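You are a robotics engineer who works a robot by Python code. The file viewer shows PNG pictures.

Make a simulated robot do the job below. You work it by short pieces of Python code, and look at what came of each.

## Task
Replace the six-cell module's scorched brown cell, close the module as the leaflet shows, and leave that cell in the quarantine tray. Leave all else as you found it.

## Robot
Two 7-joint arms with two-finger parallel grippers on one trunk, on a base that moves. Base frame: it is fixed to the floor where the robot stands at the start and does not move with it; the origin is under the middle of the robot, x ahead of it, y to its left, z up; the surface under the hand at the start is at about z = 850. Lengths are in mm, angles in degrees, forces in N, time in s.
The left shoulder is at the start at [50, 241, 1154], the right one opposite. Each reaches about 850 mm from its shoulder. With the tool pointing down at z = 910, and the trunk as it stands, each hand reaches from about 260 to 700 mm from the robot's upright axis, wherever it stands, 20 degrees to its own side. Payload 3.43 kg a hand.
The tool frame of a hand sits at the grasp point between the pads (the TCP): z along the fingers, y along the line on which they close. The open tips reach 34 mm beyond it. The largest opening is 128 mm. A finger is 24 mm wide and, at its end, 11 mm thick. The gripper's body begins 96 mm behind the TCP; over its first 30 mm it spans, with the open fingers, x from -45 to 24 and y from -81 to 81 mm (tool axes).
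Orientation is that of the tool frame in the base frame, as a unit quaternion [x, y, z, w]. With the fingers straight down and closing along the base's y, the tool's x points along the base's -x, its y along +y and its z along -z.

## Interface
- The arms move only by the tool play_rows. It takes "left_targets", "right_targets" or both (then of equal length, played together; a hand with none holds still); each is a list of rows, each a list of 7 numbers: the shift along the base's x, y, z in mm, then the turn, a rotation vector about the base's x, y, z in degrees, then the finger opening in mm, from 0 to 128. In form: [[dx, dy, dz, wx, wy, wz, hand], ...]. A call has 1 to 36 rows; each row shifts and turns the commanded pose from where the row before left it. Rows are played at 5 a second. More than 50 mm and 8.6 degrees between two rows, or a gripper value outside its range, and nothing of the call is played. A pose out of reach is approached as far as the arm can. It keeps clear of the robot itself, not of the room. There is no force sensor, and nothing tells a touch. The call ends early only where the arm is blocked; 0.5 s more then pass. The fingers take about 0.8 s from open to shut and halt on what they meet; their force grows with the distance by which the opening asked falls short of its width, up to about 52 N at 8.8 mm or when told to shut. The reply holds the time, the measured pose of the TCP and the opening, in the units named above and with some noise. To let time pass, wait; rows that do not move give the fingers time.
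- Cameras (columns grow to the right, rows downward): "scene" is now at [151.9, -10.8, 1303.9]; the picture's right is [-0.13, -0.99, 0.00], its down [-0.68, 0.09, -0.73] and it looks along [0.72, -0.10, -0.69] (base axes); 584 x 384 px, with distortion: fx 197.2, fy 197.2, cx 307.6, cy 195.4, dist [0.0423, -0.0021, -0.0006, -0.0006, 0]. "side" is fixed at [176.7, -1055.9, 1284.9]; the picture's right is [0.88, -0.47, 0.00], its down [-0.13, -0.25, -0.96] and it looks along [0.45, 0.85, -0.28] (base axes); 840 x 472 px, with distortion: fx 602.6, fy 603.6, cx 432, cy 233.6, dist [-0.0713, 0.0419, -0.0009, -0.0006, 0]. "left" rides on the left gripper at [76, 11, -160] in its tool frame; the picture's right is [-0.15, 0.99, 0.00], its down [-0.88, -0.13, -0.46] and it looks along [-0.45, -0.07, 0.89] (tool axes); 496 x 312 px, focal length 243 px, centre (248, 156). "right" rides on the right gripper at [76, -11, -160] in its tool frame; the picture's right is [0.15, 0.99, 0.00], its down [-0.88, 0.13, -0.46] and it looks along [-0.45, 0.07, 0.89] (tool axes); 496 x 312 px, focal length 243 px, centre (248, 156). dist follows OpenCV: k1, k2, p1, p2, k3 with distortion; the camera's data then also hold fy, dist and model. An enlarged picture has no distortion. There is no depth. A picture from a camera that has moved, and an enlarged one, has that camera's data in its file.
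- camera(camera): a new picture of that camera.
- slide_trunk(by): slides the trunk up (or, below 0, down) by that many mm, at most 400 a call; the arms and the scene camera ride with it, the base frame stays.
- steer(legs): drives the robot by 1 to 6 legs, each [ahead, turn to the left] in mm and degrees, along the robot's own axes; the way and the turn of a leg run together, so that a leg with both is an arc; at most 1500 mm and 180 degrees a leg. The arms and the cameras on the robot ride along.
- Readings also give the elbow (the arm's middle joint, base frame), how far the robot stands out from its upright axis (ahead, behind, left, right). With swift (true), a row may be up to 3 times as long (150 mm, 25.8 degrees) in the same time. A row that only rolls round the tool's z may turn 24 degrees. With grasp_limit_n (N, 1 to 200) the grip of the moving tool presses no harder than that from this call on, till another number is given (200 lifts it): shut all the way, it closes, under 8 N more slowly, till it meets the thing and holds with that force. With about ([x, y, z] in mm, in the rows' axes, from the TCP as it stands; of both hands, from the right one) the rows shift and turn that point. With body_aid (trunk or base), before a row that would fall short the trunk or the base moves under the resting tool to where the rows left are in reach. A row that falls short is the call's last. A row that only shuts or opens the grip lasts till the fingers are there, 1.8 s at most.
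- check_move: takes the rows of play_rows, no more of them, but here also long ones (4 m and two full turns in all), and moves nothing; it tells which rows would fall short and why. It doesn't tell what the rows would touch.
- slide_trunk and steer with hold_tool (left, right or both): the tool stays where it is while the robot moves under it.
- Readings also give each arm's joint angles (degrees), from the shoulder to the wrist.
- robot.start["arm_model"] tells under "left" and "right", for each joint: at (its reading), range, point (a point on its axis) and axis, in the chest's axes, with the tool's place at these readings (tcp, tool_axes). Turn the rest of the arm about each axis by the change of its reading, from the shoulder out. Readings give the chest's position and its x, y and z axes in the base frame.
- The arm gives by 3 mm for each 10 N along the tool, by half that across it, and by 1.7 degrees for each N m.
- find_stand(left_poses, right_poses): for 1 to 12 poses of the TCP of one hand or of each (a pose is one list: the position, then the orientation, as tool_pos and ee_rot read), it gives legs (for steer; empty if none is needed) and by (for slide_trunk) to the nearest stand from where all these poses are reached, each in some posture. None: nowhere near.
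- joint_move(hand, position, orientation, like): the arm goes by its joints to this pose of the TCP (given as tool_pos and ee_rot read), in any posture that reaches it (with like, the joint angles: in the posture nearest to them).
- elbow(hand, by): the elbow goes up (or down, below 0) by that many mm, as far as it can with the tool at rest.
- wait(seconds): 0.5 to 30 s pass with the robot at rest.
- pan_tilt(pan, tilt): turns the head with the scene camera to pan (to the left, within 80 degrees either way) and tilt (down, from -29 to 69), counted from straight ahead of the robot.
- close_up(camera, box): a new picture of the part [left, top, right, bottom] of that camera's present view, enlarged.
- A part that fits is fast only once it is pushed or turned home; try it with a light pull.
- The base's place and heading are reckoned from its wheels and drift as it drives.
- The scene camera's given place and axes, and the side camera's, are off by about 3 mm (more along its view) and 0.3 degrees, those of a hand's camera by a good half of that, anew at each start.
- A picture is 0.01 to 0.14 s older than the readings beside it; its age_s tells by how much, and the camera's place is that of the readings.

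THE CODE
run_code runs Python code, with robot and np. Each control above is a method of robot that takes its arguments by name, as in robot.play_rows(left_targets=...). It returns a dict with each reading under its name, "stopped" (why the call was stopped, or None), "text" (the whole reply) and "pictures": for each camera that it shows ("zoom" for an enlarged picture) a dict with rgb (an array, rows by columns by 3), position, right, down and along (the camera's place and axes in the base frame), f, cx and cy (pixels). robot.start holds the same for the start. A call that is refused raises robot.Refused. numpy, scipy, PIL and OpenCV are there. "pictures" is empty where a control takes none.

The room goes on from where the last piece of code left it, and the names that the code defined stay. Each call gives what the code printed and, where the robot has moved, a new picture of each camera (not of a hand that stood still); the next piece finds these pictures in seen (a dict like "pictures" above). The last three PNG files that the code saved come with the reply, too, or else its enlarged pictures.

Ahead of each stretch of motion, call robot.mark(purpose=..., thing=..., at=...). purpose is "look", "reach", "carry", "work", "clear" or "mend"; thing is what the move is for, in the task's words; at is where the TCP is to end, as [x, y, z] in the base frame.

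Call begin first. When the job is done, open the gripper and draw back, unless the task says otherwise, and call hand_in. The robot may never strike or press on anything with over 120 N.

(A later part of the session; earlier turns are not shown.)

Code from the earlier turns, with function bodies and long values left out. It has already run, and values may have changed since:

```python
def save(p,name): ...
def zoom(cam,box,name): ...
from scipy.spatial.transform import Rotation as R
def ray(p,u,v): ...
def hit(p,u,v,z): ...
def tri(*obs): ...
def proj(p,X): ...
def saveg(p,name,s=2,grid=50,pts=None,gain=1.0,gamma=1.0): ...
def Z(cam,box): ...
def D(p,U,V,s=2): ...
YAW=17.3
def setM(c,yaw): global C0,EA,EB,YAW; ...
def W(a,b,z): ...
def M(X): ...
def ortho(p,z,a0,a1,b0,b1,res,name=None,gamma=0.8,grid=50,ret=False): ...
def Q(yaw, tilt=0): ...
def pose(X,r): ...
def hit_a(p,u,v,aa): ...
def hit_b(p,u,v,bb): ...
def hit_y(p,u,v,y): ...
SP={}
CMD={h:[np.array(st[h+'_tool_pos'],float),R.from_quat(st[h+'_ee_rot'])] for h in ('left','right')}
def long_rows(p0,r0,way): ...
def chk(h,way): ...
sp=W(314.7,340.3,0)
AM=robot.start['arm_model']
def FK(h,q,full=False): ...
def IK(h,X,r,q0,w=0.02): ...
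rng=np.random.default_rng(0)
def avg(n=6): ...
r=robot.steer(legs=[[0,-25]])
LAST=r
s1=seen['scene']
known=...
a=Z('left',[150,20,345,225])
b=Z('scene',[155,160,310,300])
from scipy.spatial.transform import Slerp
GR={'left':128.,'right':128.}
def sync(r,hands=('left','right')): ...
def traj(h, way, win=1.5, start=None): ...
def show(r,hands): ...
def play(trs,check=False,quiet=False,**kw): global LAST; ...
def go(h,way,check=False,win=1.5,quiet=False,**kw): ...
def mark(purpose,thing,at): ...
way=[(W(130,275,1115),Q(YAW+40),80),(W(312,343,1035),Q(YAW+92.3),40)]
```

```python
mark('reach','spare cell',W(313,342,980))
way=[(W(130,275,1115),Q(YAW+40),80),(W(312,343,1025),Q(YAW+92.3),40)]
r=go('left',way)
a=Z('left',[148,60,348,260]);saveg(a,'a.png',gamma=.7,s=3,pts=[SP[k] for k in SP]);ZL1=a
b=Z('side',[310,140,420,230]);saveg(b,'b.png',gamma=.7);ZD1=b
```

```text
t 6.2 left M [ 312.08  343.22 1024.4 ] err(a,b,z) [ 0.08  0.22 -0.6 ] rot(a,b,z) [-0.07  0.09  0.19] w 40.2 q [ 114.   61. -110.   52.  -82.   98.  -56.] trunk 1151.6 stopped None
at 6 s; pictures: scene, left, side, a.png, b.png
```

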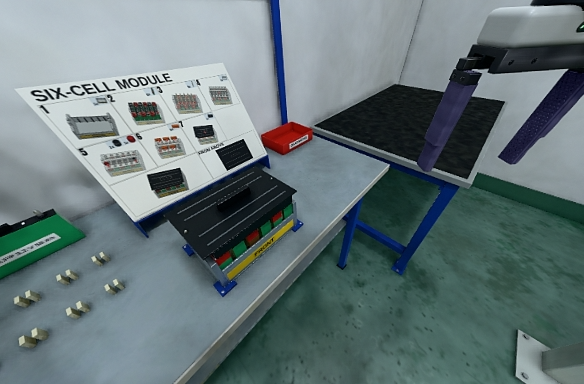

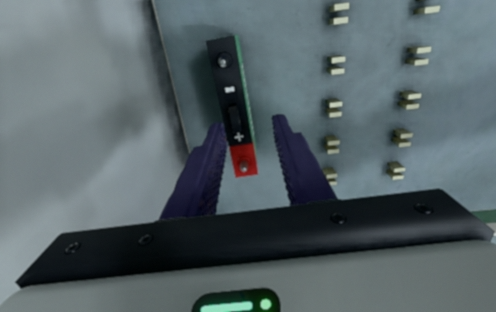

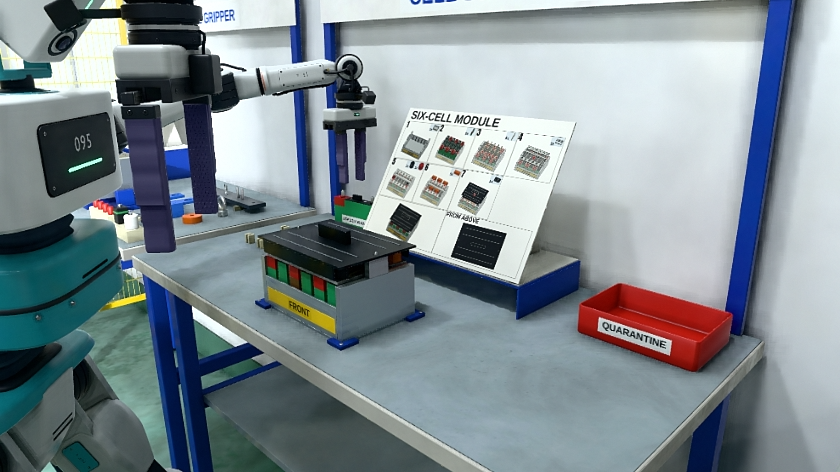

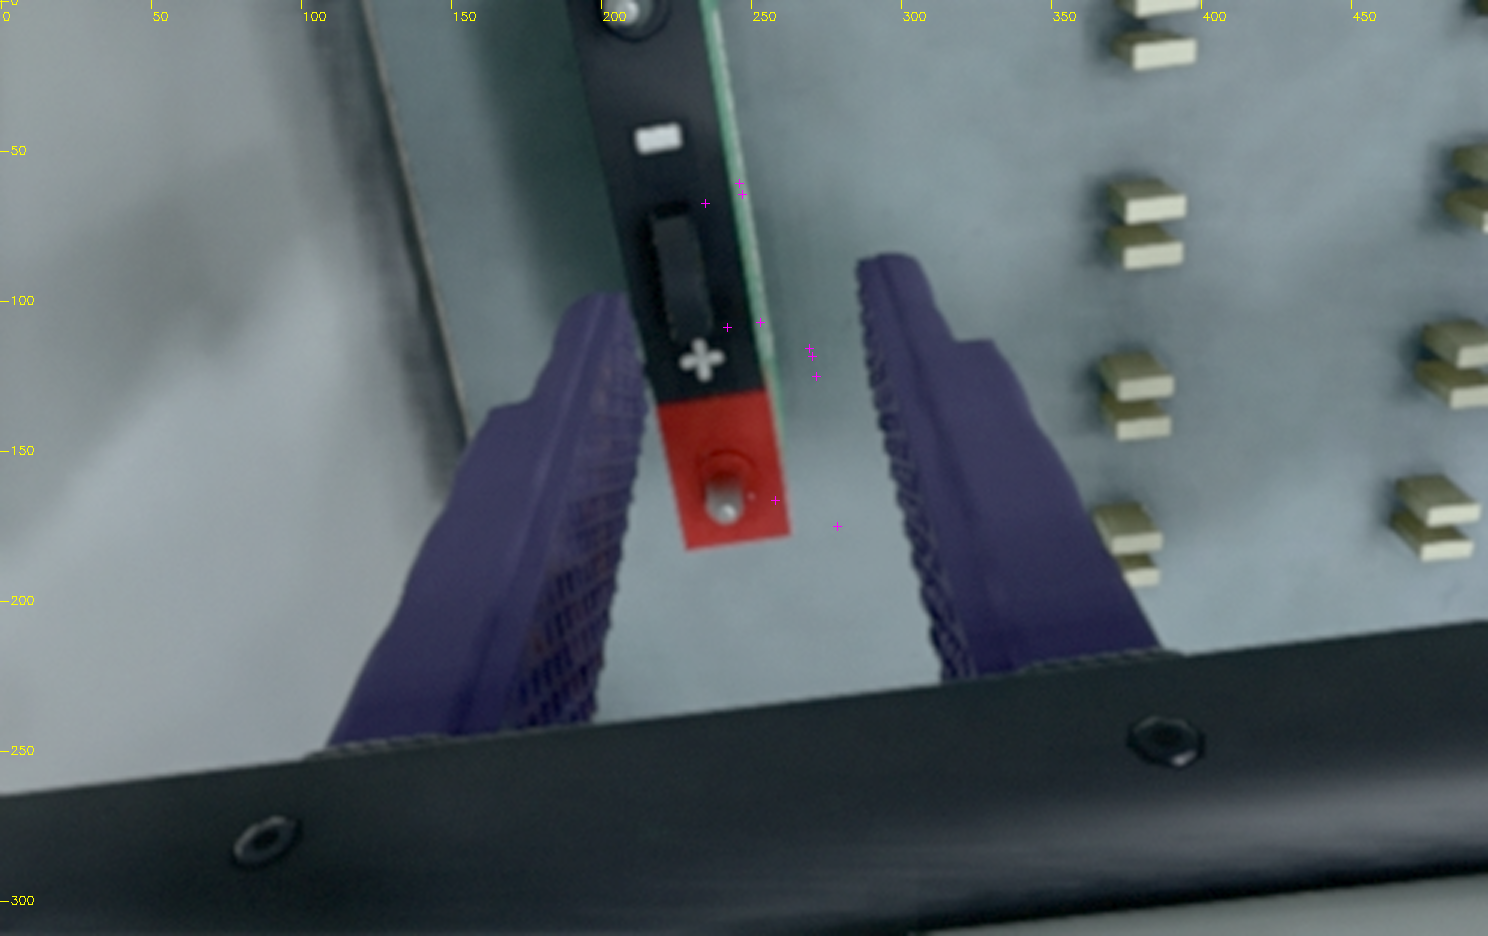

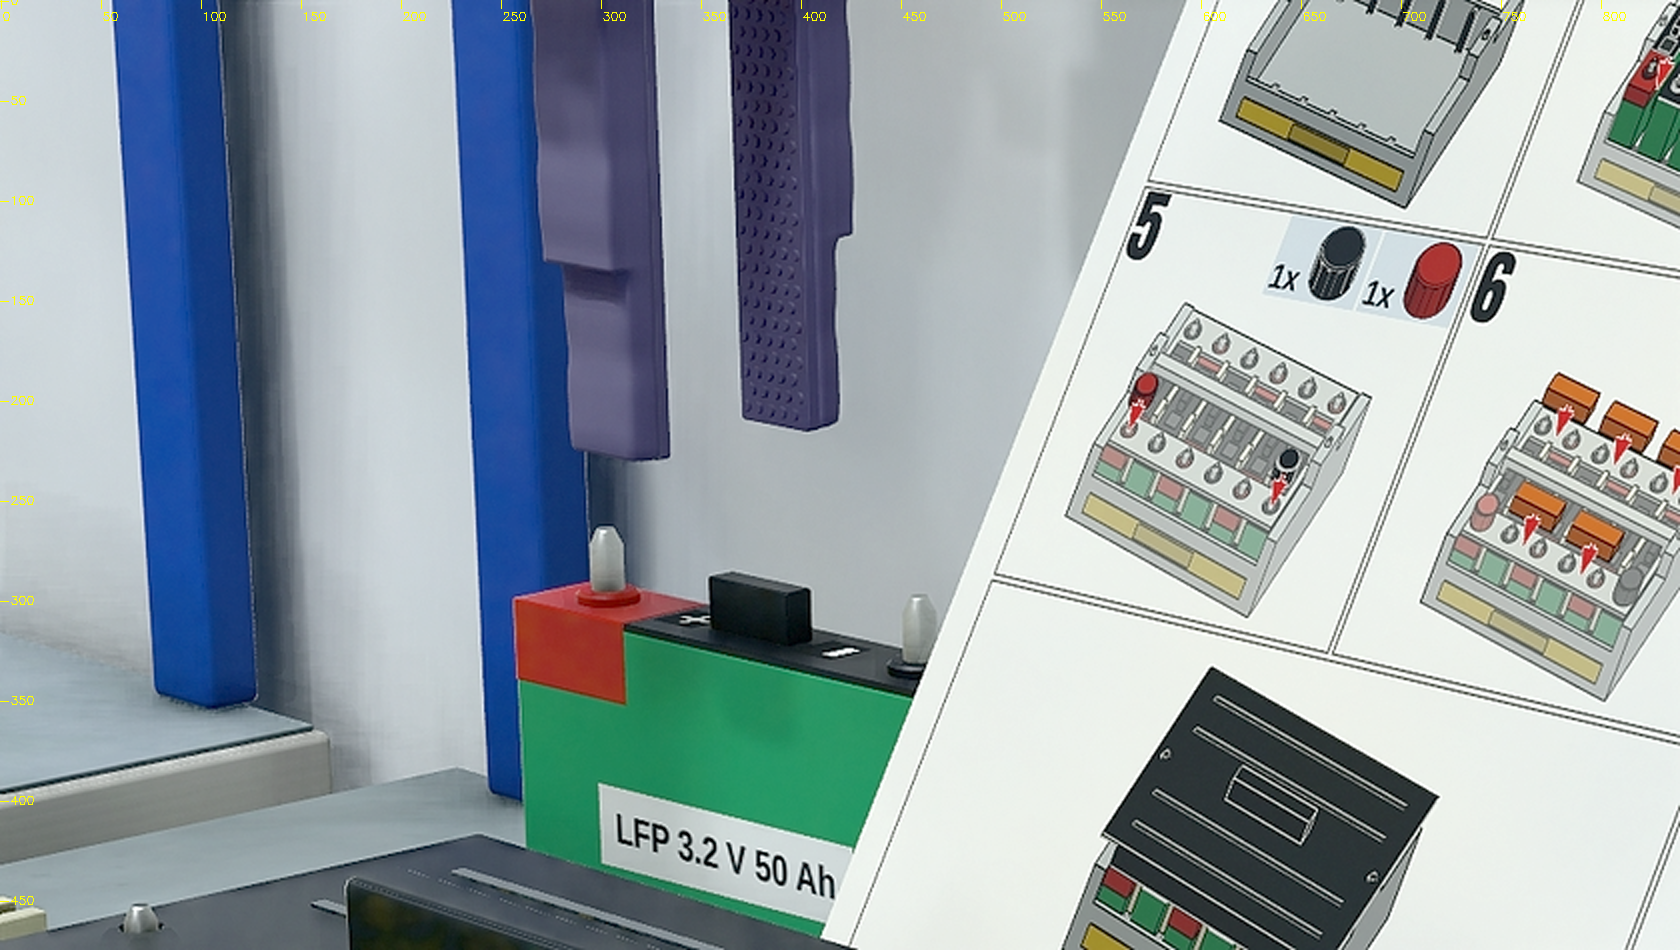

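```python
def tool(h,r=None):
    r=r or LAST
    return np.array(r[h+'_tool_pos'],float),R.from_quat(r[h+'_ee_rot'])
def in_tool(p,h,r=None):
    # picture with its camera expressed in the tool frame
    t,Rt=tool(h,r);q=dict(p);Ri=Rt.inv()
    q['position']=Ri.apply(np.array(p['position'])-t)
    for k in('right','down','along'): q[k]=Ri.apply(np.array(p[k]))
    return q
at=in_tool(ZL1,'left');print(at['position'],at['along'])
print('tips',hit(*D(at,628,293,3),34),hit(*D(at,857,260,3),34))
a=Z('left',[185,25,285,185]);saveg(a,'a.png',gamma=.6,s=4);ZL2=a
b=ZD1
for k,o in {'tipP':[D(ZL1,726,512,3),D(b,605,528)],'topFL':[D(ZL1,790,535,3),D(b,514,597)],'redFR':[D(ZL1,765,390,3),D(b,624,624)],'minus':[D(ZL1,659,138,3),D(b,840,652)]}.items():
    X,e=tri(*o);print(k,M(X),e)
# fingertips seen from side
t,Rt=tool('left')
for x,y in [(12,20),(12,31),(-12,31),(12,-20),(-12,-20),(12,-31)]:
    print((x,y),proj(b,t+Rt.apply([x,y,34]))*2)
```

```text
[  74.69   10.6  -160.4 ] [-0.45 -0.07  0.89]
tips [ 10.76 -20.25  34.  ] [10.83 20.98 34.  ]
tipP [320.21 401.43 958.47] [3.71 3.71]
topFL [306.31 420.42 940.33] [3.87 3.87]
redFR [308.7  379.8  940.32] [3.76 3.76]
minus [325.22 318.74 941.71] [3.65 3.65]
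(12, 20) [[705.36 459.9 ]]
(12, 31) [[668.32 467.03]]
(-12, 31) [[600.81 452.87]]
(12, -20) [[836.75 434.6 ]]
(-12, -20) [[769.11 421.11]]
(12, -31) [[872.   427.81]]
at 6 s; pictures: a.png
```

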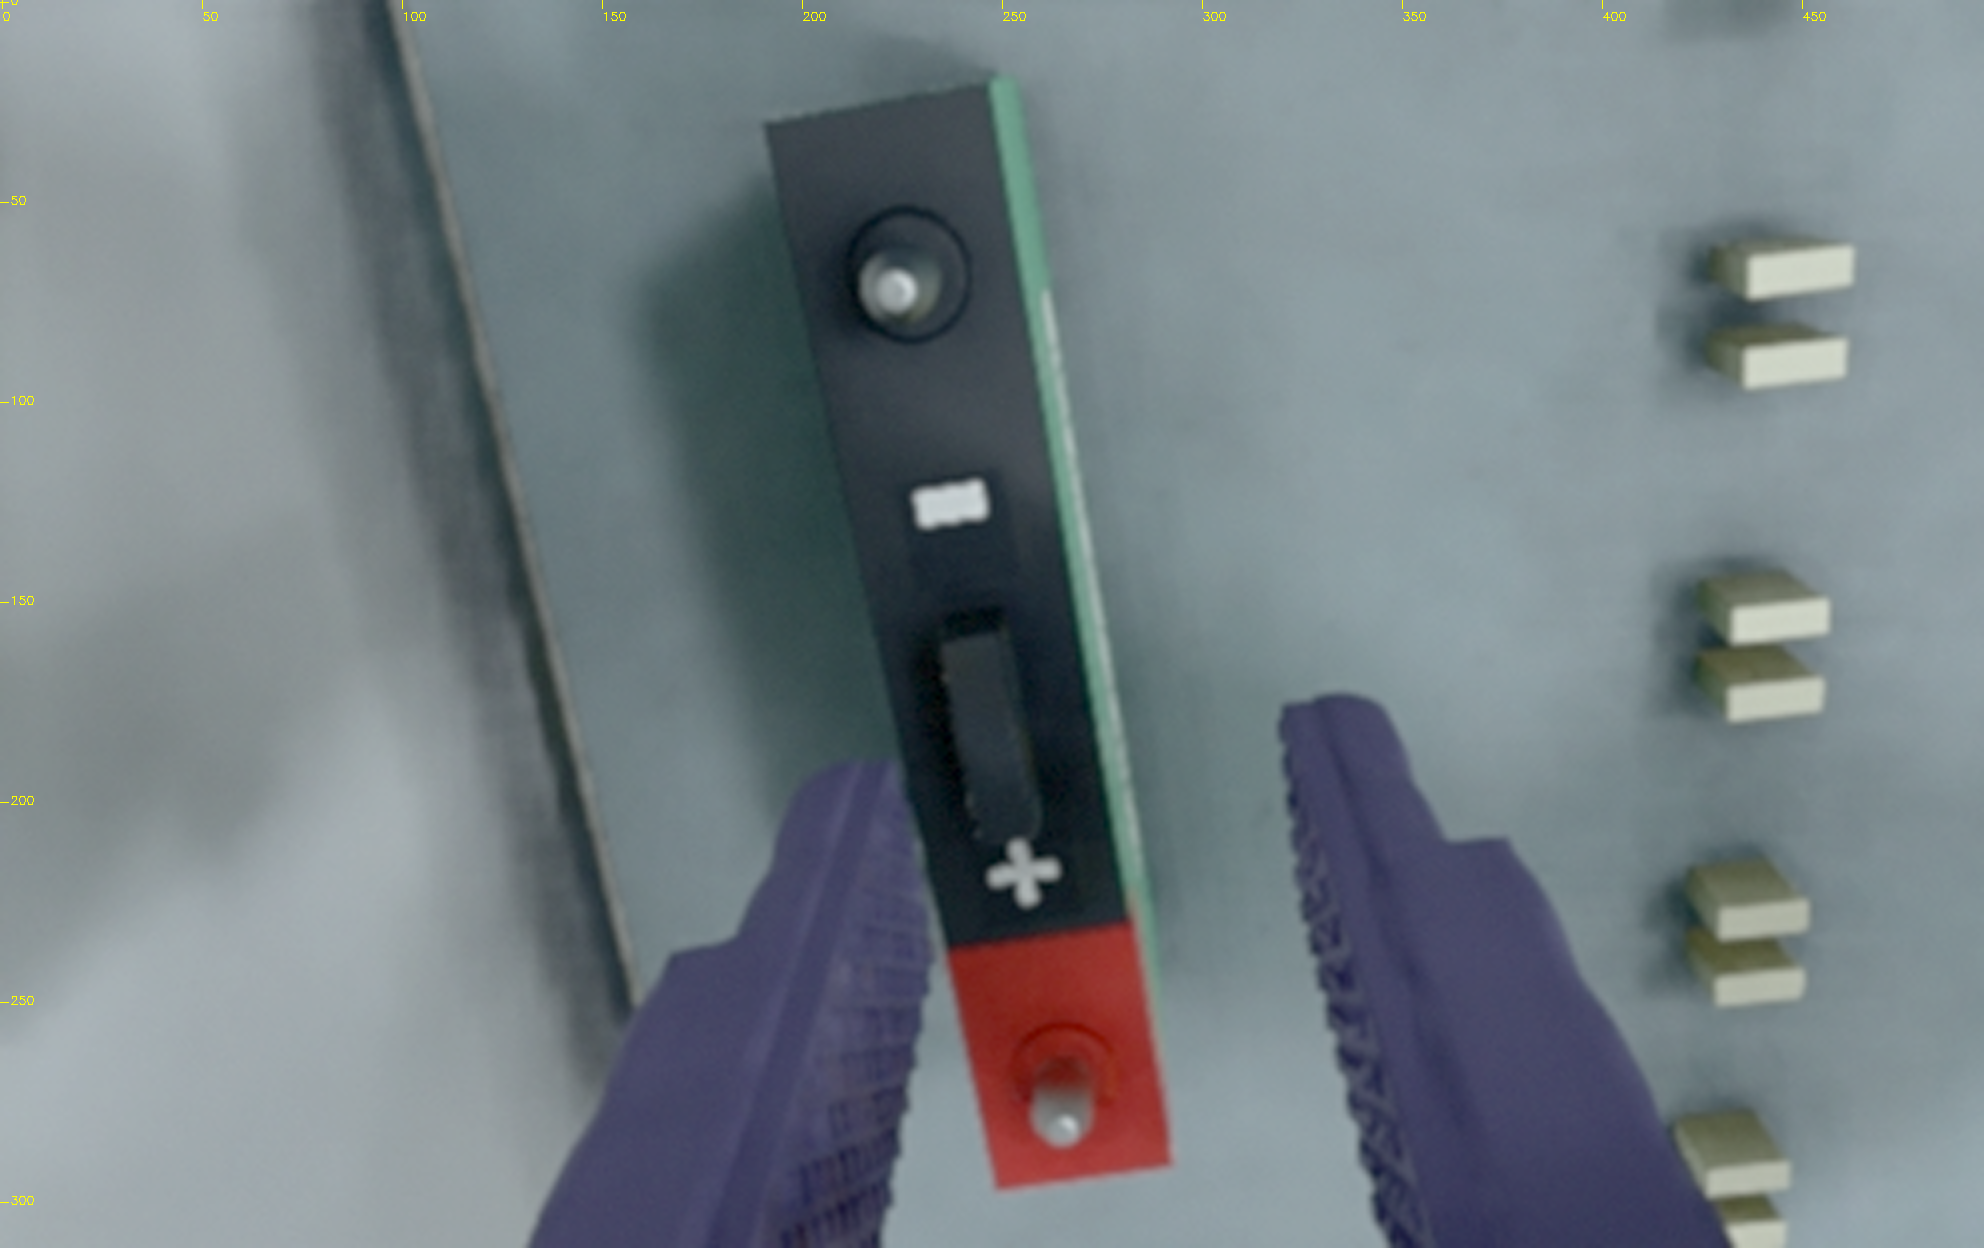

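```python
for z in (939,941,943):
    c4=np.array([M(hit(*D(ZL2,u,v,4),z)) for u,v in [(765,124),(988,83),(1174,1163),(997,1190)]])
    L=(c4[2]+c4[3]-c4[0]-c4[1])/2
    print(z,c4.mean(0),'len',np.linalg.norm(L),'w',np.linalg.norm(c4[0]-c4[1]),np.linalg.norm(c4[2]-c4[3]),'yaw',np.degrees(np.arctan2(L[1],L[0])))
    print('  tips',M(hit(*D(ZL2,895,290,4),z+18)),M(hit(*D(ZL2,1063,1128,4),z+18)),'tab',M(hit(*D(ZL2,973,637,4),z+12.5)),M(hit(*D(ZL2,1010,838,4),z+12.5)))
# heights from side view relative to fingertips
for nm,(u,v),aa in [('finger',(640,460),None)]: pass
o,d=ray(*D(ZD1,760,580));print('tab top ray at a=327',M(hit_a(*D(ZD1,760,580),324)),M(hit_b(*D(ZD1,760,580),345)))
print('tab base FR',M(hit_b(*D(ZD1,788,645),331)),'top FR',M(hit_b(*D(ZD1,787,593),331)))
print('finger near tip',M(hit_b(*D(ZD1,637,459),331)),'far',M(hit_b(*D(ZD1,808,430),331)))
```

```text
939 [326.41 344.74 939.  ] len 148.5523707290537 w 26.59614123543811 27.303838482636703 yaw 93.35080120378356
  tips [329.69 289.35 957.  ] [323.04 399.7  957.  ] tab [326.75 331.17 951.5 ] [325.49 358.34 951.5 ]
941 [326.23 344.12 941.  ] len 147.344136725564 w 26.379824511278468 27.081765782493232 yaw 93.35080120378359
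  tips [329.47 289.16 959.  ] [322.88 398.55 959.  ] tab [326.56 330.63 953.5 ] [325.31 357.57 953.5 ]
943 [326.06 343.5  943.  ] len 146.13590272207438 w 26.16350778711853 26.85969308234976 yaw 93.3508012037836
  tips [329.25 288.98 961.  ] [322.72 397.4  961.  ] tab [326.38 330.09 955.5 ] [325.14 356.8  955.5 ]
tab top ray at a=327 [324.   352.35 953.88] [318.28 345.   955.96]
tab base FR [314.94 331.   943.17] top FR [315.18 331.   955.58]
finger near tip [273.5  331.   993.49] far [323.   331.   993.14]
at 6 s; pictures: none, as the robot has not moved
```

```python
g=W(326.0,344.2,976.3);rq=Q(YAW+93.2)
mark('reach','spare cell',g)
go('left',[(g+[0,0,22],rq,28,20),(g,rq,24,12)],win=1)
go('left',[(None,None,0,10,1)],win=0)
mark('carry','spare cell',W(0,330,1140))
go('left',[(g+[0,0,30],None,0,15)],win=1)
a=Z('left',[185,25,315,215]);saveg(a,'a.png',gamma=.6,s=3);ZL3=a;RL3=LAST
b=Z('side',[310,150,420,240]);saveg(b,'b.png',gamma=.7);ZD3=b
```

```text
t 7.6 left M [324.75 344.2  974.6 ] err(a,b,z) [-1.25 -0.   -1.7 ] rot(a,b,z) [0.11 0.23 0.28] w 24.2 q [ 107.   60. -110.   49.  -80.   93.  -57.] trunk 1151.6 stopped None
t 8.3 left M [325.12 344.4  974.5 ] err(a,b,z) [-0.88  0.2  -1.8 ] rot(a,b,z) [0.11 0.23 0.28] w 7.4 q [ 107.   60. -110.   49.  -80.   93.  -57.] trunk 1151.6 stopped None
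t 9.8 left M [ 325.08  344.93 1006.3 ] err(a,b,z) [-0.92  0.73  0.  ] rot(a,b,z) [0.13 0.39 0.18] w 7.4 q [ 110.   58. -109.   47.  -82.   97.  -58.] trunk 1151.8 stopped None
at 10 s; pictures: scene, left, side, a.png, b.png
```

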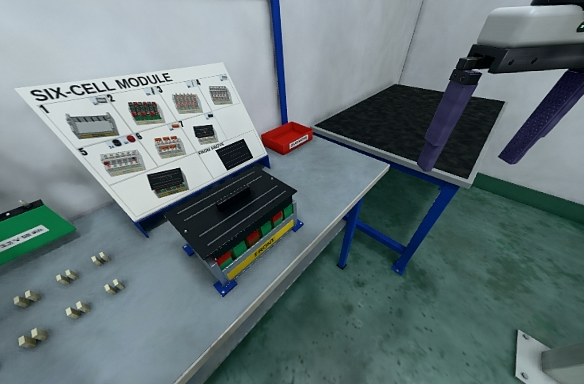

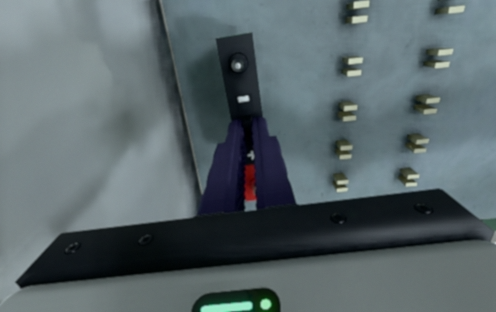

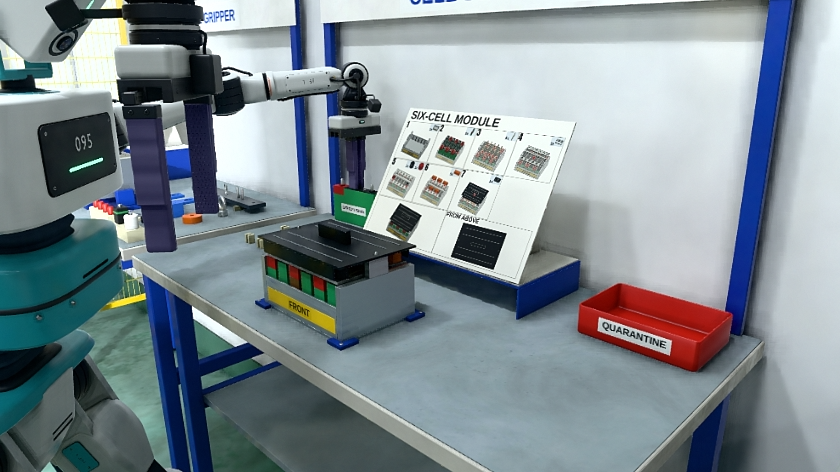

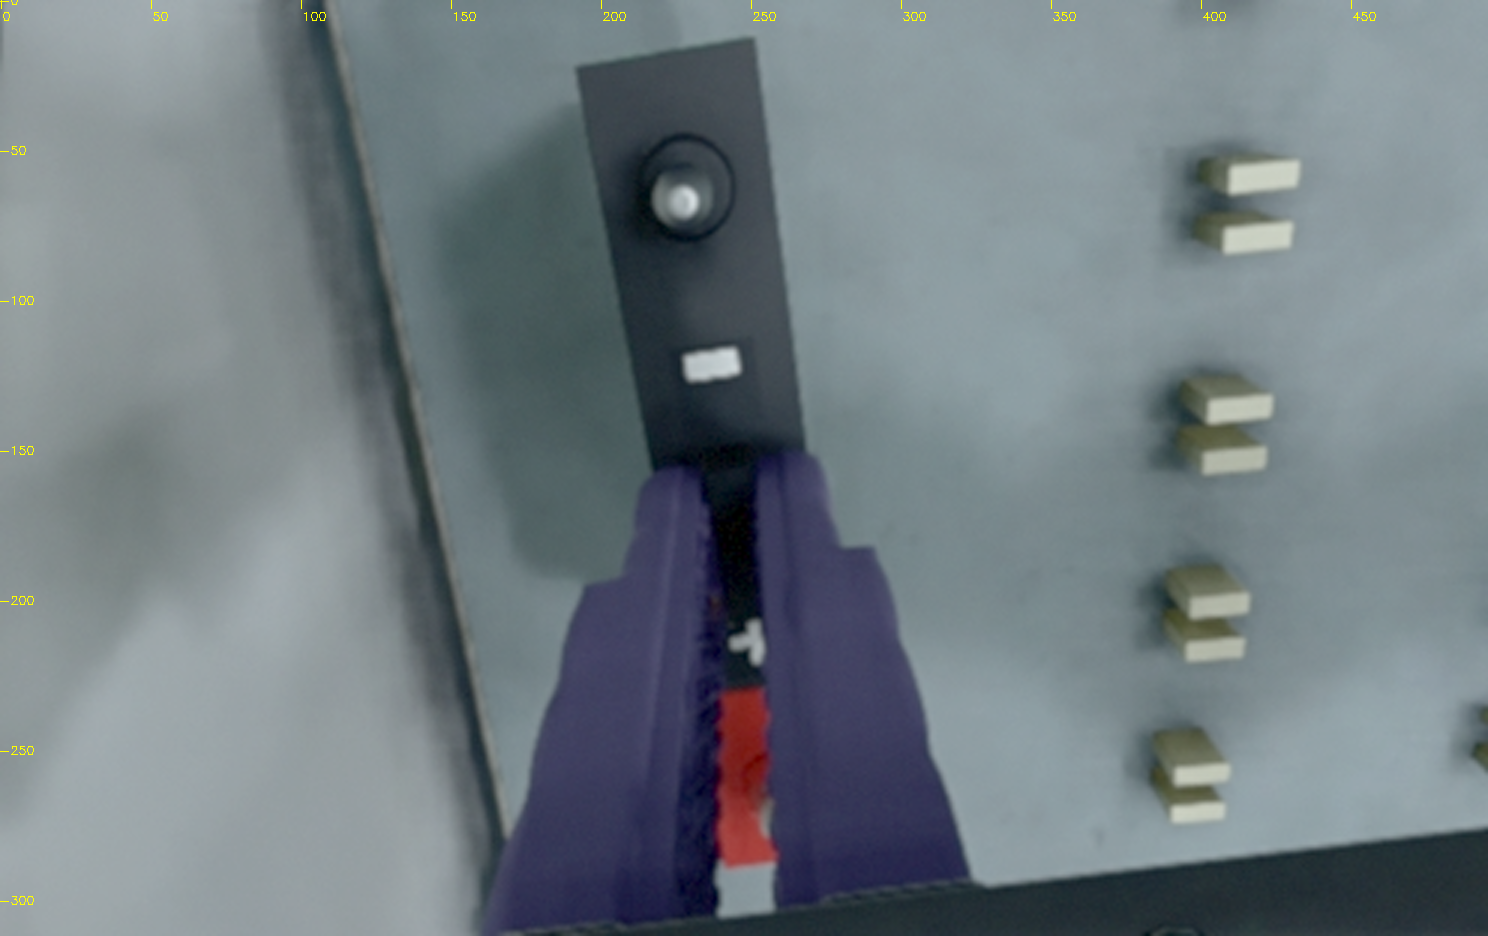

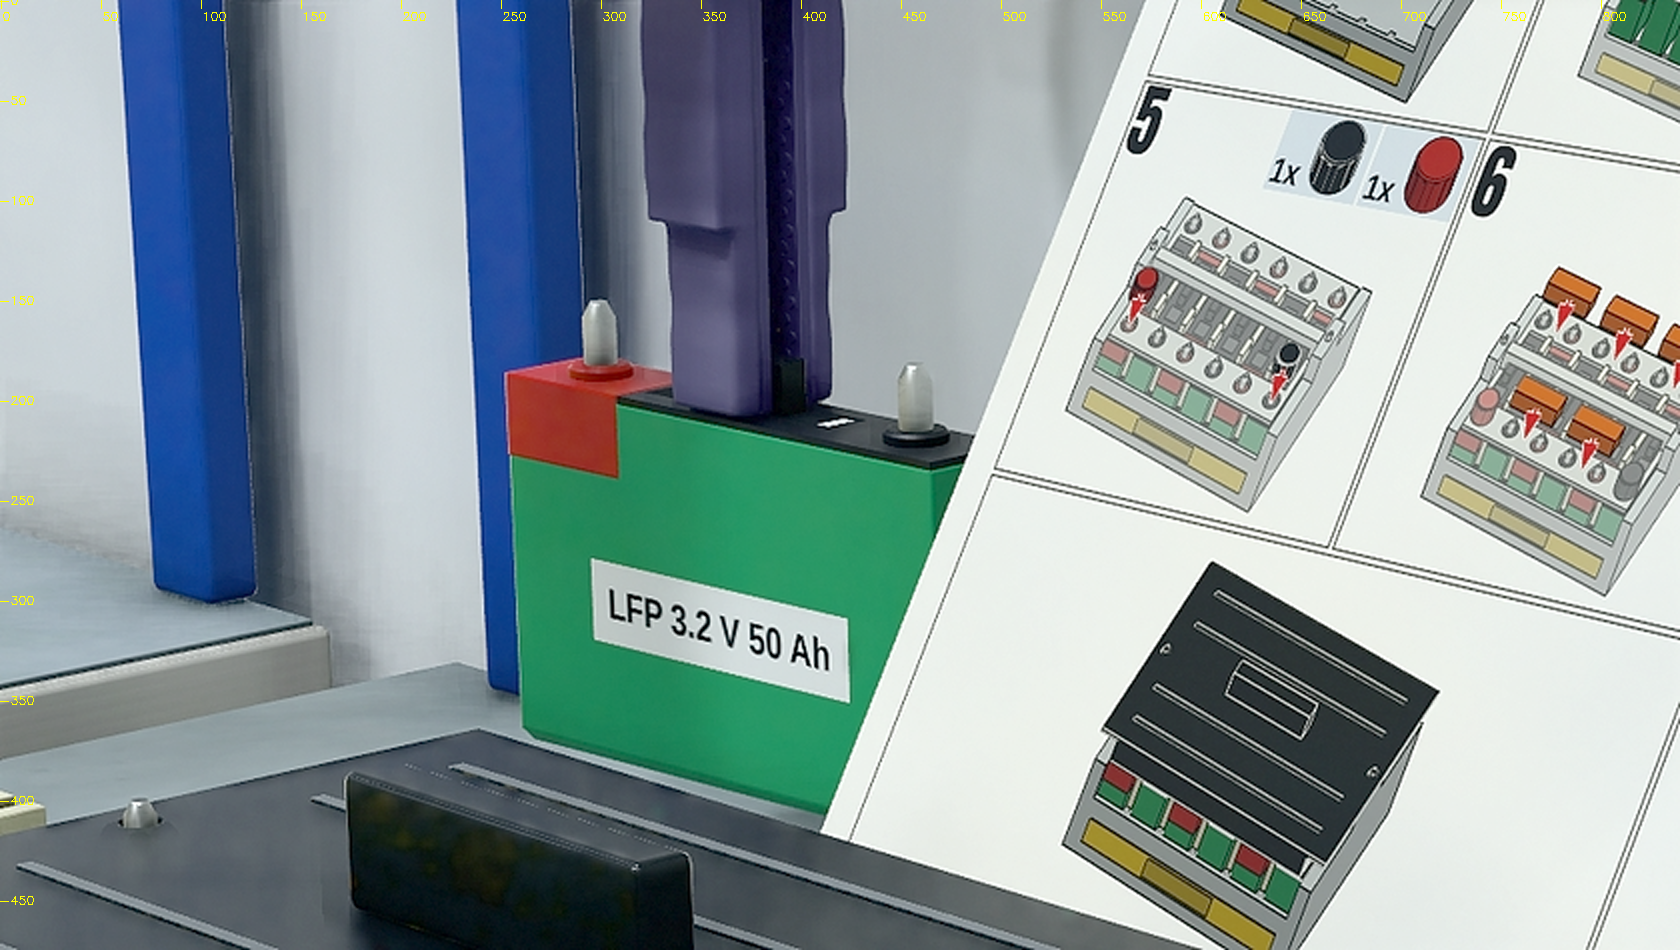

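```python
def heading(r=None):
    r=r or LAST; ax=r['chest axes'][0]; return np.degrees(np.arctan2(ax[1],ax[0]))
print(LAST['chest axes'],LAST['chest position'],LAST['robot x, y, heading'])
hd=-24.3
def RB(x,y,z): 
    c,s=np.cos(np.radians(hd)),np.sin(np.radians(hd));return np.array([x*c-y*s,x*s+y*c,z])
for x,y in [(370,290),(400,330),(420,280)]:
    way=[(W(290,345,1070),Q(YAW+96),0,35),(RB(x,y,1160),Q(hd+165),0,40)]
    go('left',way,check=True)
A=W(-390,-120,0);print(A,np.linalg.norm(A),np.degrees(np.arctan2(A[1],A[0])))
```

```text
[[0.9105, -0.4134, -0.0006], [0.4134, 0.9105, -0.0008], [0.0009, 0.0004, 1.0]] [1.0, 0.4, 1151.8] [-1.5, 2.5, -24.1]
12 rows; every row is in reach
11 rows; every row is in reach
12 rows; every row is in reach
[ 155.03 -334.95    0.  ] 369.0848020283494 -65.16324756711701
at 10 s; pictures: scene, side
```

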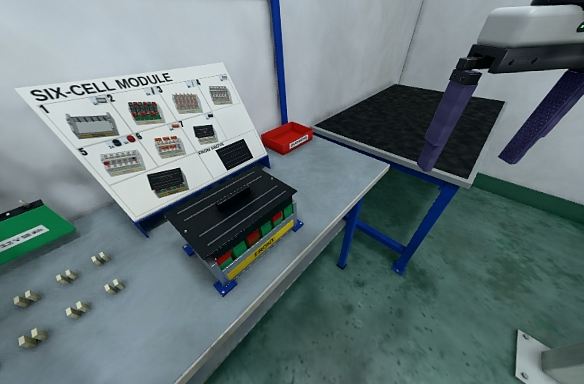

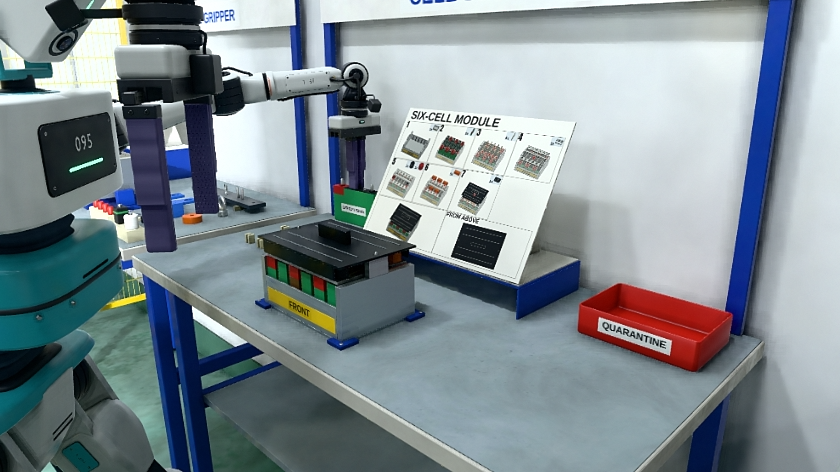

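```python
def hyp(stand,hM):
    c,s=np.cos(np.radians(hM)),np.sin(np.radians(hM))
    def f(a,b,z,yaw):
        da,db=a-stand[0],b-stand[1]
        return RB(da*c+db*s,-da*s+db*c,z),Q(hd+yaw-hM),40
    return f
f=hyp((-390,-95),14)
seq=[(0,0,1080,-90),(0,0,1020,-90),(0,0,1070,-90),(115,-430,1000,-90),(115,-430,915,-90),(115,-430,1030,-90),(55,69,1040,-90),(55,69,992,-90),(55,69,1040,-90),(135,-245,1040,-90),(135,-245,887,-90),(-30,-180,887,-90),(-30,-245,887,-90),(-55,-86,1040,-90),(-55,-86,992,-90),(-55,86,992,-90),(0,0,1040,-90),(-48,-440,1000,-90),(-48,-440,890,-90),(-48,-300,1040,-60),(0,17,1040,0),(0,17,985,0),(0,17,1110,0),(30,-200,1120,-30),(275,-446,1060,-90),(275,-446,978,-90)]
print(chk('right',[f(*s) for s in seq]))
print(chk('left',[(W(290,345,1070),Q(YAW+96),0),(RB(400,330,1160),Q(hd+165),0),f(0,17,1120,180),f(0,17,985,180),f(0,17,1060,180),f(-100,280,1100,180)]))
```

```text
Traceback (most recent call last):
  File "code25", line 10, in <module>
    print(chk('right',[f(*s) for s in seq]))
          ~~~^^^^^^^^^^^^^^^^^^^^^^^^^^^^^^
  File "code14", line 11, in chk
    r=robot.check_move(**{h+'_targets':long_rows(p0,r0,way)});return r['text']
Refused: row 21 goes too far
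at 10 s; pictures: scene, side
```

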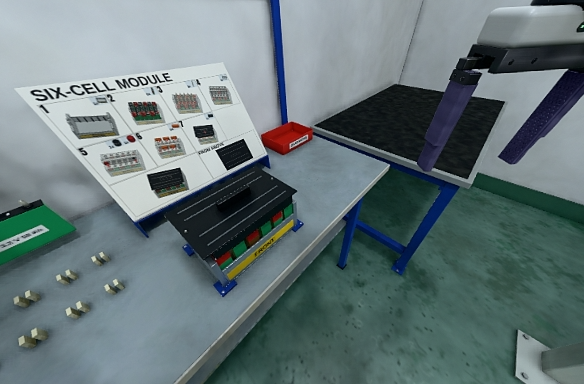

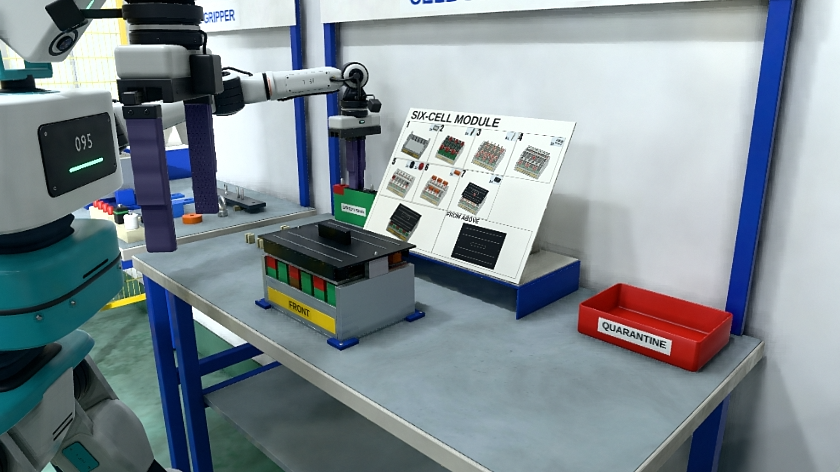

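```python
print(chk('right',[f(*s) for s in seq[:16]]))
print(chk('right',[f(*s) for s in seq[16:]]))
print(chk('left',[(W(290,345,1070),Q(YAW+96),0),(RB(400,330,1160),Q(hd+165),0),f(0,17,1120,180),f(0,17,985,180),f(0,17,1060,180),f(-100,280,1100,180)]))
```

```text
right hand would fall short: row 1, 2, 3, 4, 7, 8, 9, 10, 14, 15, 16 (row 1: joint 2 at its end (1 is at the shoulder); short by 123.0 mm and 42.0 degrees; another posture of the arm reaches the last pose; with body_aid the robot looks for a place from which the rows are in reach)
right hand would fall short: row 1, 2, 5, 6, 7, 8 (row 1: joint 1, 2 at its end (1 is at the shoulder); short by 121.0 mm and 40.0 degrees; another posture of the arm reaches the last pose; with body_aid the robot looks for a place from which the rows are in reach)
every row is in reach
at 10 s; pictures: scene, side
```

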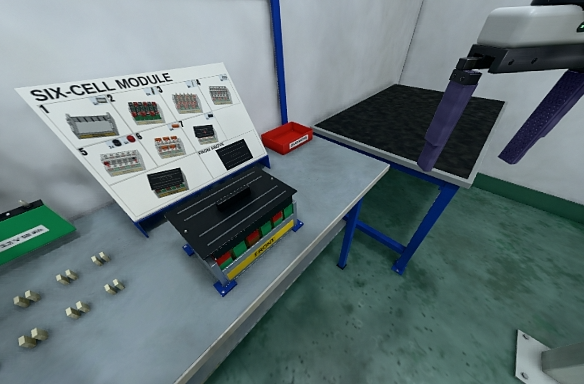

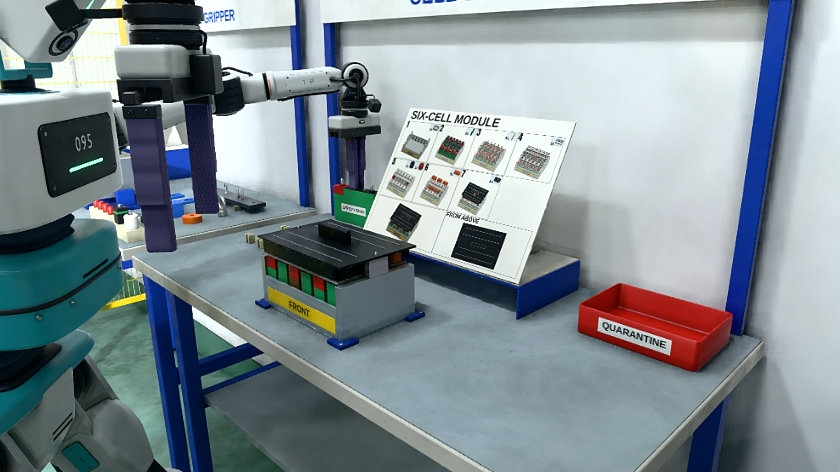

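```python
def chestpose(stand,hM,a,b,z,yaw):
    c,s=np.cos(np.radians(hM)),np.sin(np.radians(hM));da,db=a-stand[0],b-stand[1]
    return np.array([da*c+db*s,-da*s+db*c,z-1153]),Q(yaw-hM)
lo,hi=np.array(AM['right']['range']).T
X,rq_=chestpose((-390,-95),14,0,0,1080,-90)
sols=[]
for i in range(40):
    q,e=IK('right',X,rq_,rng.uniform(lo,hi),w=0.005)
    if e<1: sols.append(q)
for q in sorted(sols,key=lambda q:q[0]): print(np.round(q),np.round(FK('right',q,True)[2][3]))
```

```text
[ 95.   9. -66.  91. -84. 115.   9.] [ 357. -270.   34.]
[104.  12. -76.  91. -76. 106.   7.] [ 348. -285.   77.]
[109.  13. -83.  91. -71. 100.   5.] [ 339. -290.  103.]
[117.  13. -92.  91. -64.  93.   2.] [ 324. -291.  138.]
[ 126.   12. -103.   91.  -55.   86.   -2.] [ 303. -286.  175.]
[ 134.    9. -114.   91.  134.  -78.  172.] [ 277. -272.  210.]
[ 134.    9. -114.   91.  134.  -78.  172.] [ 277. -272.  210.]
[ 134.    9. -114.   91.  134.  -78.  172.] [ 277. -272.  210.]
[ 134.    9. -114.   91.  134.  -78.  172.] [ 277. -272.  210.]
[ 134.    9. -114.   91.  134.  -78.  172.] [ 277. -272.  210.]
[ 134.    9. -114.   91.  134.  -78.  172.] [ 277. -272.  210.]
[ 134.    9. -114.   91.  134.  -78.  172.] [ 277. -272.  210.]
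[ 134.    9. -114.   91.  134.  -78.  172.] [ 277. -272.  210.]
[ 134.    9. -114.   91.  134.  -78.  172.] [ 277. -272.  210.]
[ 134.    9. -114.   91.  134.  -78.  172.] [ 277. -272.  210.]
[ 150.   -1. -134.   91.  157.  -68.  156.] [ 218. -220.  260.]
[ 158.  -11. -145.   91.   -5.   65.  -38.] [ 180. -172.  274.]
at 10 s; pictures: none, as the robot has not moved
```

```python
q0=np.array(AM['right']['at'])
for q1 in ([117,13,-92,91,-64,93,2],[104,12,-76,91,-76,106,7],[134,9,-114,91,-46,78,-8]):
    print(q1)
    for t in np.linspace(0,1,7):
        x,T,pp=FK('right',q0+(np.array(q1)-q0)*t,True);print('  ',np.round(x),np.round(T[:,2],2),'elbow',np.round(pp[3]))
q=np.array([117,13,-92,91,-64,93,2.])
for s in seq:
    X,rq_=chestpose((-390,-95),14,*s);q,e=IK('right',X,rq_,q,w=0.005);print(s,np.round(q),round(e,1),np.round(FK('right',q,True)[2][3]))
```

```text
[117, 13, -92, 91, -64, 93, 2]
   [ 388. -294.   -3.] [ 0. -0. -1.] elbow [ 129. -446.  219.]
   [ 374. -394.   -5.] [ 0.15  0.27 -0.95] elbow [  54. -518.  141.]
   [ 383. -400.  -56.] [ 0.2   0.55 -0.81] elbow [  55. -550.   32.]
   [ 422. -313.  -87.] [ 0.08  0.73 -0.68] elbow [ 131. -538.  -44.]
   [ 441. -176.  -77.] [-0.13  0.71 -0.69] elbow [ 239. -483.  -45.]
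   [420. -56. -64.] [-0.21  0.45 -0.87] elbow [ 317. -397.   29.]
   [403.  -0. -70.] [ 0.01  0.01 -1.  ] elbow [ 323. -291.  139.]
[104, 12, -76, 91, -76, 106, 7]
   [ 388. -294.   -3.] [ 0. -0. -1.] elbow [ 129. -446.  219.]
   [ 371. -398.   -8.] [ 0.13  0.23 -0.97] elbow [  59. -518.  141.]
   [ 374. -414.  -63.] [ 0.16  0.48 -0.86] elbow [  58. -550.   32.]
   [ 410. -340. -106.] [ 0.05  0.65 -0.75] elbow [ 127. -538.  -52.]
   [ 438. -214. -105.] [-0.13  0.64 -0.75] elbow [ 232. -483.  -71.]
   [430. -88. -82.] [-0.2   0.41 -0.89] elbow [ 320. -395.  -17.]
   [405.  -4. -68.] [ 0.01  0.   -1.  ] elbow [ 347. -287.   79.]
[134, 9, -114, 91, -46, 78, -8]
   [ 388. -294.   -3.] [ 0. -0. -1.] elbow [ 129. -446.  219.]
   [ 376. -389.   -5.] [ 0.18  0.34 -0.93] elbow [  48. -520.  137.]
   [ 394. -376.  -48.] [ 0.23  0.66 -0.72] elbow [  57. -551.   24.]
   [ 433. -264.  -62.] [ 0.05  0.84 -0.54] elbow [ 147. -533.  -40.]
   [ 431. -114.  -44.] [-0.2   0.79 -0.58] elbow [ 257. -472.  -13.]
   [396. -10. -52.] [-0.27  0.48 -0.84] elbow [ 313. -380.   91.]
   [405.  -3. -75.] [ 0.  0. -1.] elbow [ 278. -271.  209.]
(0, 0, 1080, -90) [117.  13. -92.  91. -64.  93.   2.] 0.0 [ 324. -291.  138.]
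(0, 0, 1020, -90) [112.  14. -96.  96. -69.  87.   5.] 0.0 [ 335. -295.  112.]
(0, 0, 1070, -90) [116.  13. -93.  92. -65.  92.   3.] 0.0 [ 326. -292.  133.]
(115, -430, 1000, -90) [ 113.   78. -101.  100.  -83.  100.  -54.] 0.0 [ 128. -540.   28.]
(115, -430, 915, -90) [ 104.   80. -107.  102.  -88.   87.  -54.] 0.0 [ 124. -542.   13.]
(115, -430, 1030, -90) [ 116.   77. -100.   98.  -82.  104.  -54.] 0.0 [ 133. -538.   36.]
(55, 69, 1040, -90) [109.  -0. -94.  68. -71.  94.  -8.] 0.0 [ 344. -220.   98.]
(55, 69, 992, -90) [105.   0. -96.  71. -74.  89.  -6.] 0.0 [ 351. -224.   76.]
(55, 69, 1040, -90) [109.  -0. -94.  68. -71.  94.  -8.] 0.0 [ 344. -220.   98.]
(135, -245, 1040, -90) [111.  50. -96.  95. -76.  99. -31.] 0.0 [ 250. -467.   73.]
(135, -245, 887, -90) [  96.   52. -103.   99.  -88.   81.  -29.] 0.0 [ 255. -474.   17.]
(-30, -180, 887, -90) [  96.   48. -103.  131.  -93.   81.    6.] 0.0 [ 269. -460.   19.]
(-30, -245, 887, -90) [  97.   63. -105.  136.  -94.   82.   -3.] 0.0 [ 205. -510.   14.]
(-55, -86, 1040, -90) [113.  29. -89. 118. -66.  91.  14.] 0.0 [ 309. -372.  111.]
(-55, -86, 992, -90) [109.  29. -94. 122. -73.  86.  16.] 0.0 [ 317. -372.   89.]
(-55, 86, 992, -90) [107.  -3. -93.  87. -73.  87.  13.] 0.0 [ 346. -205.   87.]
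(0, 0, 1040, -90) [110.  14. -91.  95. -70.  92.   5.] 0.0 [ 338. -295.  104.]
(-48, -440, 1000, -90) [111. 104. -88. 133. -78. 109. -45.] 0.0 [  -3. -547.  -19.]
(-48, -440, 890, -90) [ 101.  108. -105.  136.  -96.   89.  -48.] 0.0 [ -25. -542.  -20.]
(-48, -300, 1040, -60) [119.  75. -91. 136. -65. 103. -42.] 0.0 [ 139. -535.   48.]
(0, 17, 1040, 0) [108.  11. -89.  91. -72.  94. -84.] 0.0 [ 343. -279.   95.]
(0, 17, 985, 0) [103.  11. -93.  95. -77.  89. -83.] 0.0 [ 350. -281.   69.]
(0, 17, 1110, 0) [114.   9. -84.  85. -67. 101. -87.] 0.0 [ 332. -270.  127.]
(30, -200, 1120, -30) [118.  47. -85. 108. -63. 107. -70.] 0.0 [ 249. -455.  106.]
(275, -446, 1060, -90) [ 110.   44. -101.   38.  -83.  103.  -83.] 0.0 [ 273. -444.   76.]
(275, -446, 978, -90) [ 102.   49. -102.   47.  -82.   93.  -79.] 0.0 [ 263. -464.   41.]
at 10 s; pictures: none, as the robot has not moved
```

```python
from scipy.optimize import fsolve
def sim_legs(legs,x=0.,y=0.,h=-24.3):
    for L,t in legs:
        for i in range(50):
            hm=np.radians(h+t*(i+.5)/50);x+=L/50*np.cos(hm);y+=L/50*np.sin(hm)
        h+=t
    return np.array([x,y,h])
T=W(-395,-130,0);hT=YAW+12
sol=fsolve(lambda v:sim_legs([[70,v[0]],[v[1],0],[130,hT+24.3-v[0]]])[:2]-T[:2],[-50,250])
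legs=[[70.,float(sol[0])],[float(sol[1]),0.],[130.,float(hT+24.3-sol[0])]];print(legs)
for k in (1,2,3): e=sim_legs(legs[:k]);print(M([e[0],e[1],0]),e[2]-YAW)
mark('carry','spare cell',W(-95,240,1160))
way=[(W(290,345,1070),Q(YAW+96),0,35),(RB(370,310,1160),Q(hd+168),0,40)]
tl=traj('left',way);tr=traj('right',[(None,None,36,10,6)])
play({'left':tl,'right':tr})
r=robot.steer(legs=legs);print(r['text']);LAST=r;sync(r)
```

```text
[[70.0, -61.28211376264076], [240.53849233661532, 0.0], [130.0, 114.88211376264076]]
[-418.06  182.36    0.  ] -102.88211376264076
[-471.69  -52.12    0.  ] -102.88211376264076
[-395. -130.    0.] 11.999999999999996
t 12.5 left M [  40.72  230.62 1161.4 ] err(a,b,z) [-3.37 -1.44  1.4 ] rot(a,b,z) [-0.16 -0.03 -0.17] w 7.4 q [ 137.   60. -102.  105.  -60.  112.   36.] trunk 1154.5 stopped None
t 12.5 right M [-343.16 -232.47 1149.9 ] err(a,b,z) [ 0.16 -0.15 -1.8 ] rot(a,b,z) [-0.1   0.06 -0.  ] w 35.8 q [ -16.  136.   34.  102.  -45.   90. -147.] trunk 1154.5 stopped None
clock: 21.9
left_tool_pos: [321.5, 99.0, 1160.5]
left_ee_rot: [0.988, 0.154, 0.002, 0.001]
left_width: 7.4
left_joint angles: [136.5, 60.3, -101.5, 104.6, -59.6, 111.8, 36.0]
left_elbow: [53.7, 169.9, 1275.9]
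right_tool_pos: [639.0, -411.7, 1150.2]
right_ee_rot: [-0.257, 0.966, 0.0, 0.001]
right_width: 35.8
right_joint angles: [-15.9, 136.3, 34.3, 102.5, -44.7, 89.6, -146.8]
right_elbow: [489.1, -677.9, 1375.0]
trunk travel left (down, up): [-326.0, 75.0]
robot x, y, heading: [154.0, -354.9, 29.7]
stands out: [465.0, 280.0, 567.0, 521.0]
chest position: [156.3, -348.7, 1155.8]
chest axes: [[0.8677, 0.4971, -0.0006], [-0.4971, 0.8677, -0.0004], [0.0003, 0.0006, 1.0]]
head pan, tilt: [-7.5, 43.3]
cut short: leg 3
at 22 s; pictures: scene, right, left, side
```

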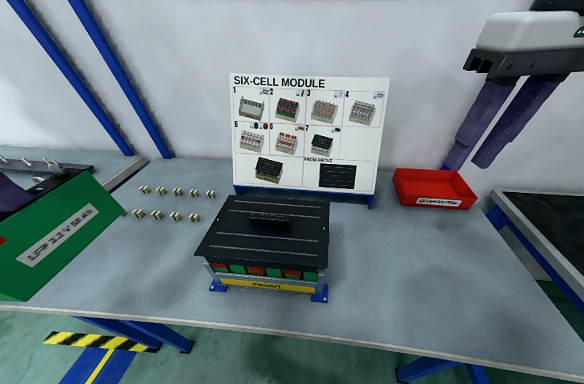

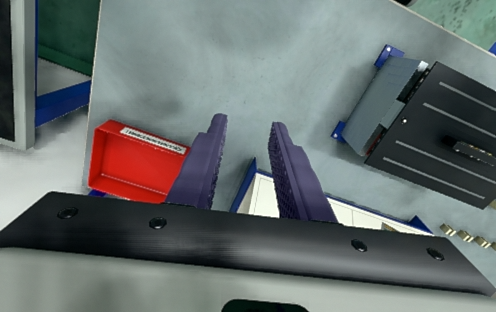

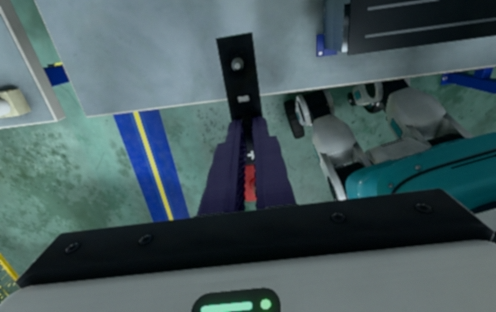

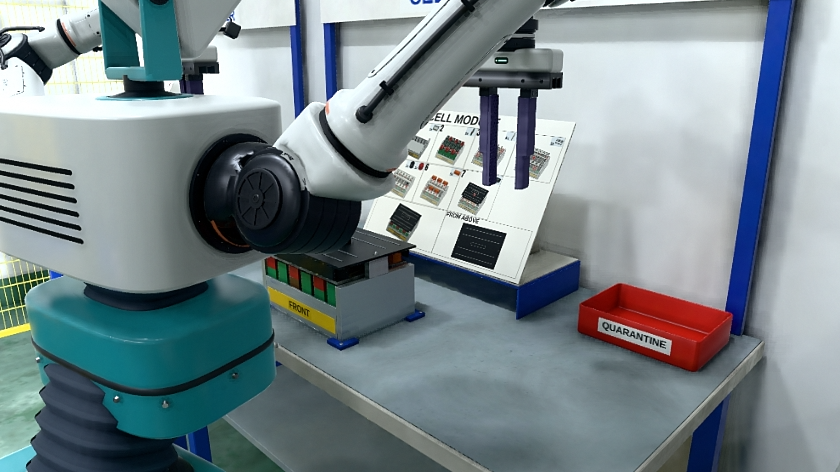

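```python
print(LAST['stopped'])
RA=LAST
a=Z('scene',[188,188,338,310]);saveg(a,'a.png',gamma=.6,s=3);ZSA=a
b=Z('right',[325,35,496,215]);saveg(b,'b.png',gamma=.6,s=4);ZRA=b
c=Z('left',[280,0,496,180]);saveg(c,'c.png',gamma=.6,s=3);ZLA=c
```

```text
None
at 22 s; pictures: a.png, b.png, c.png
```

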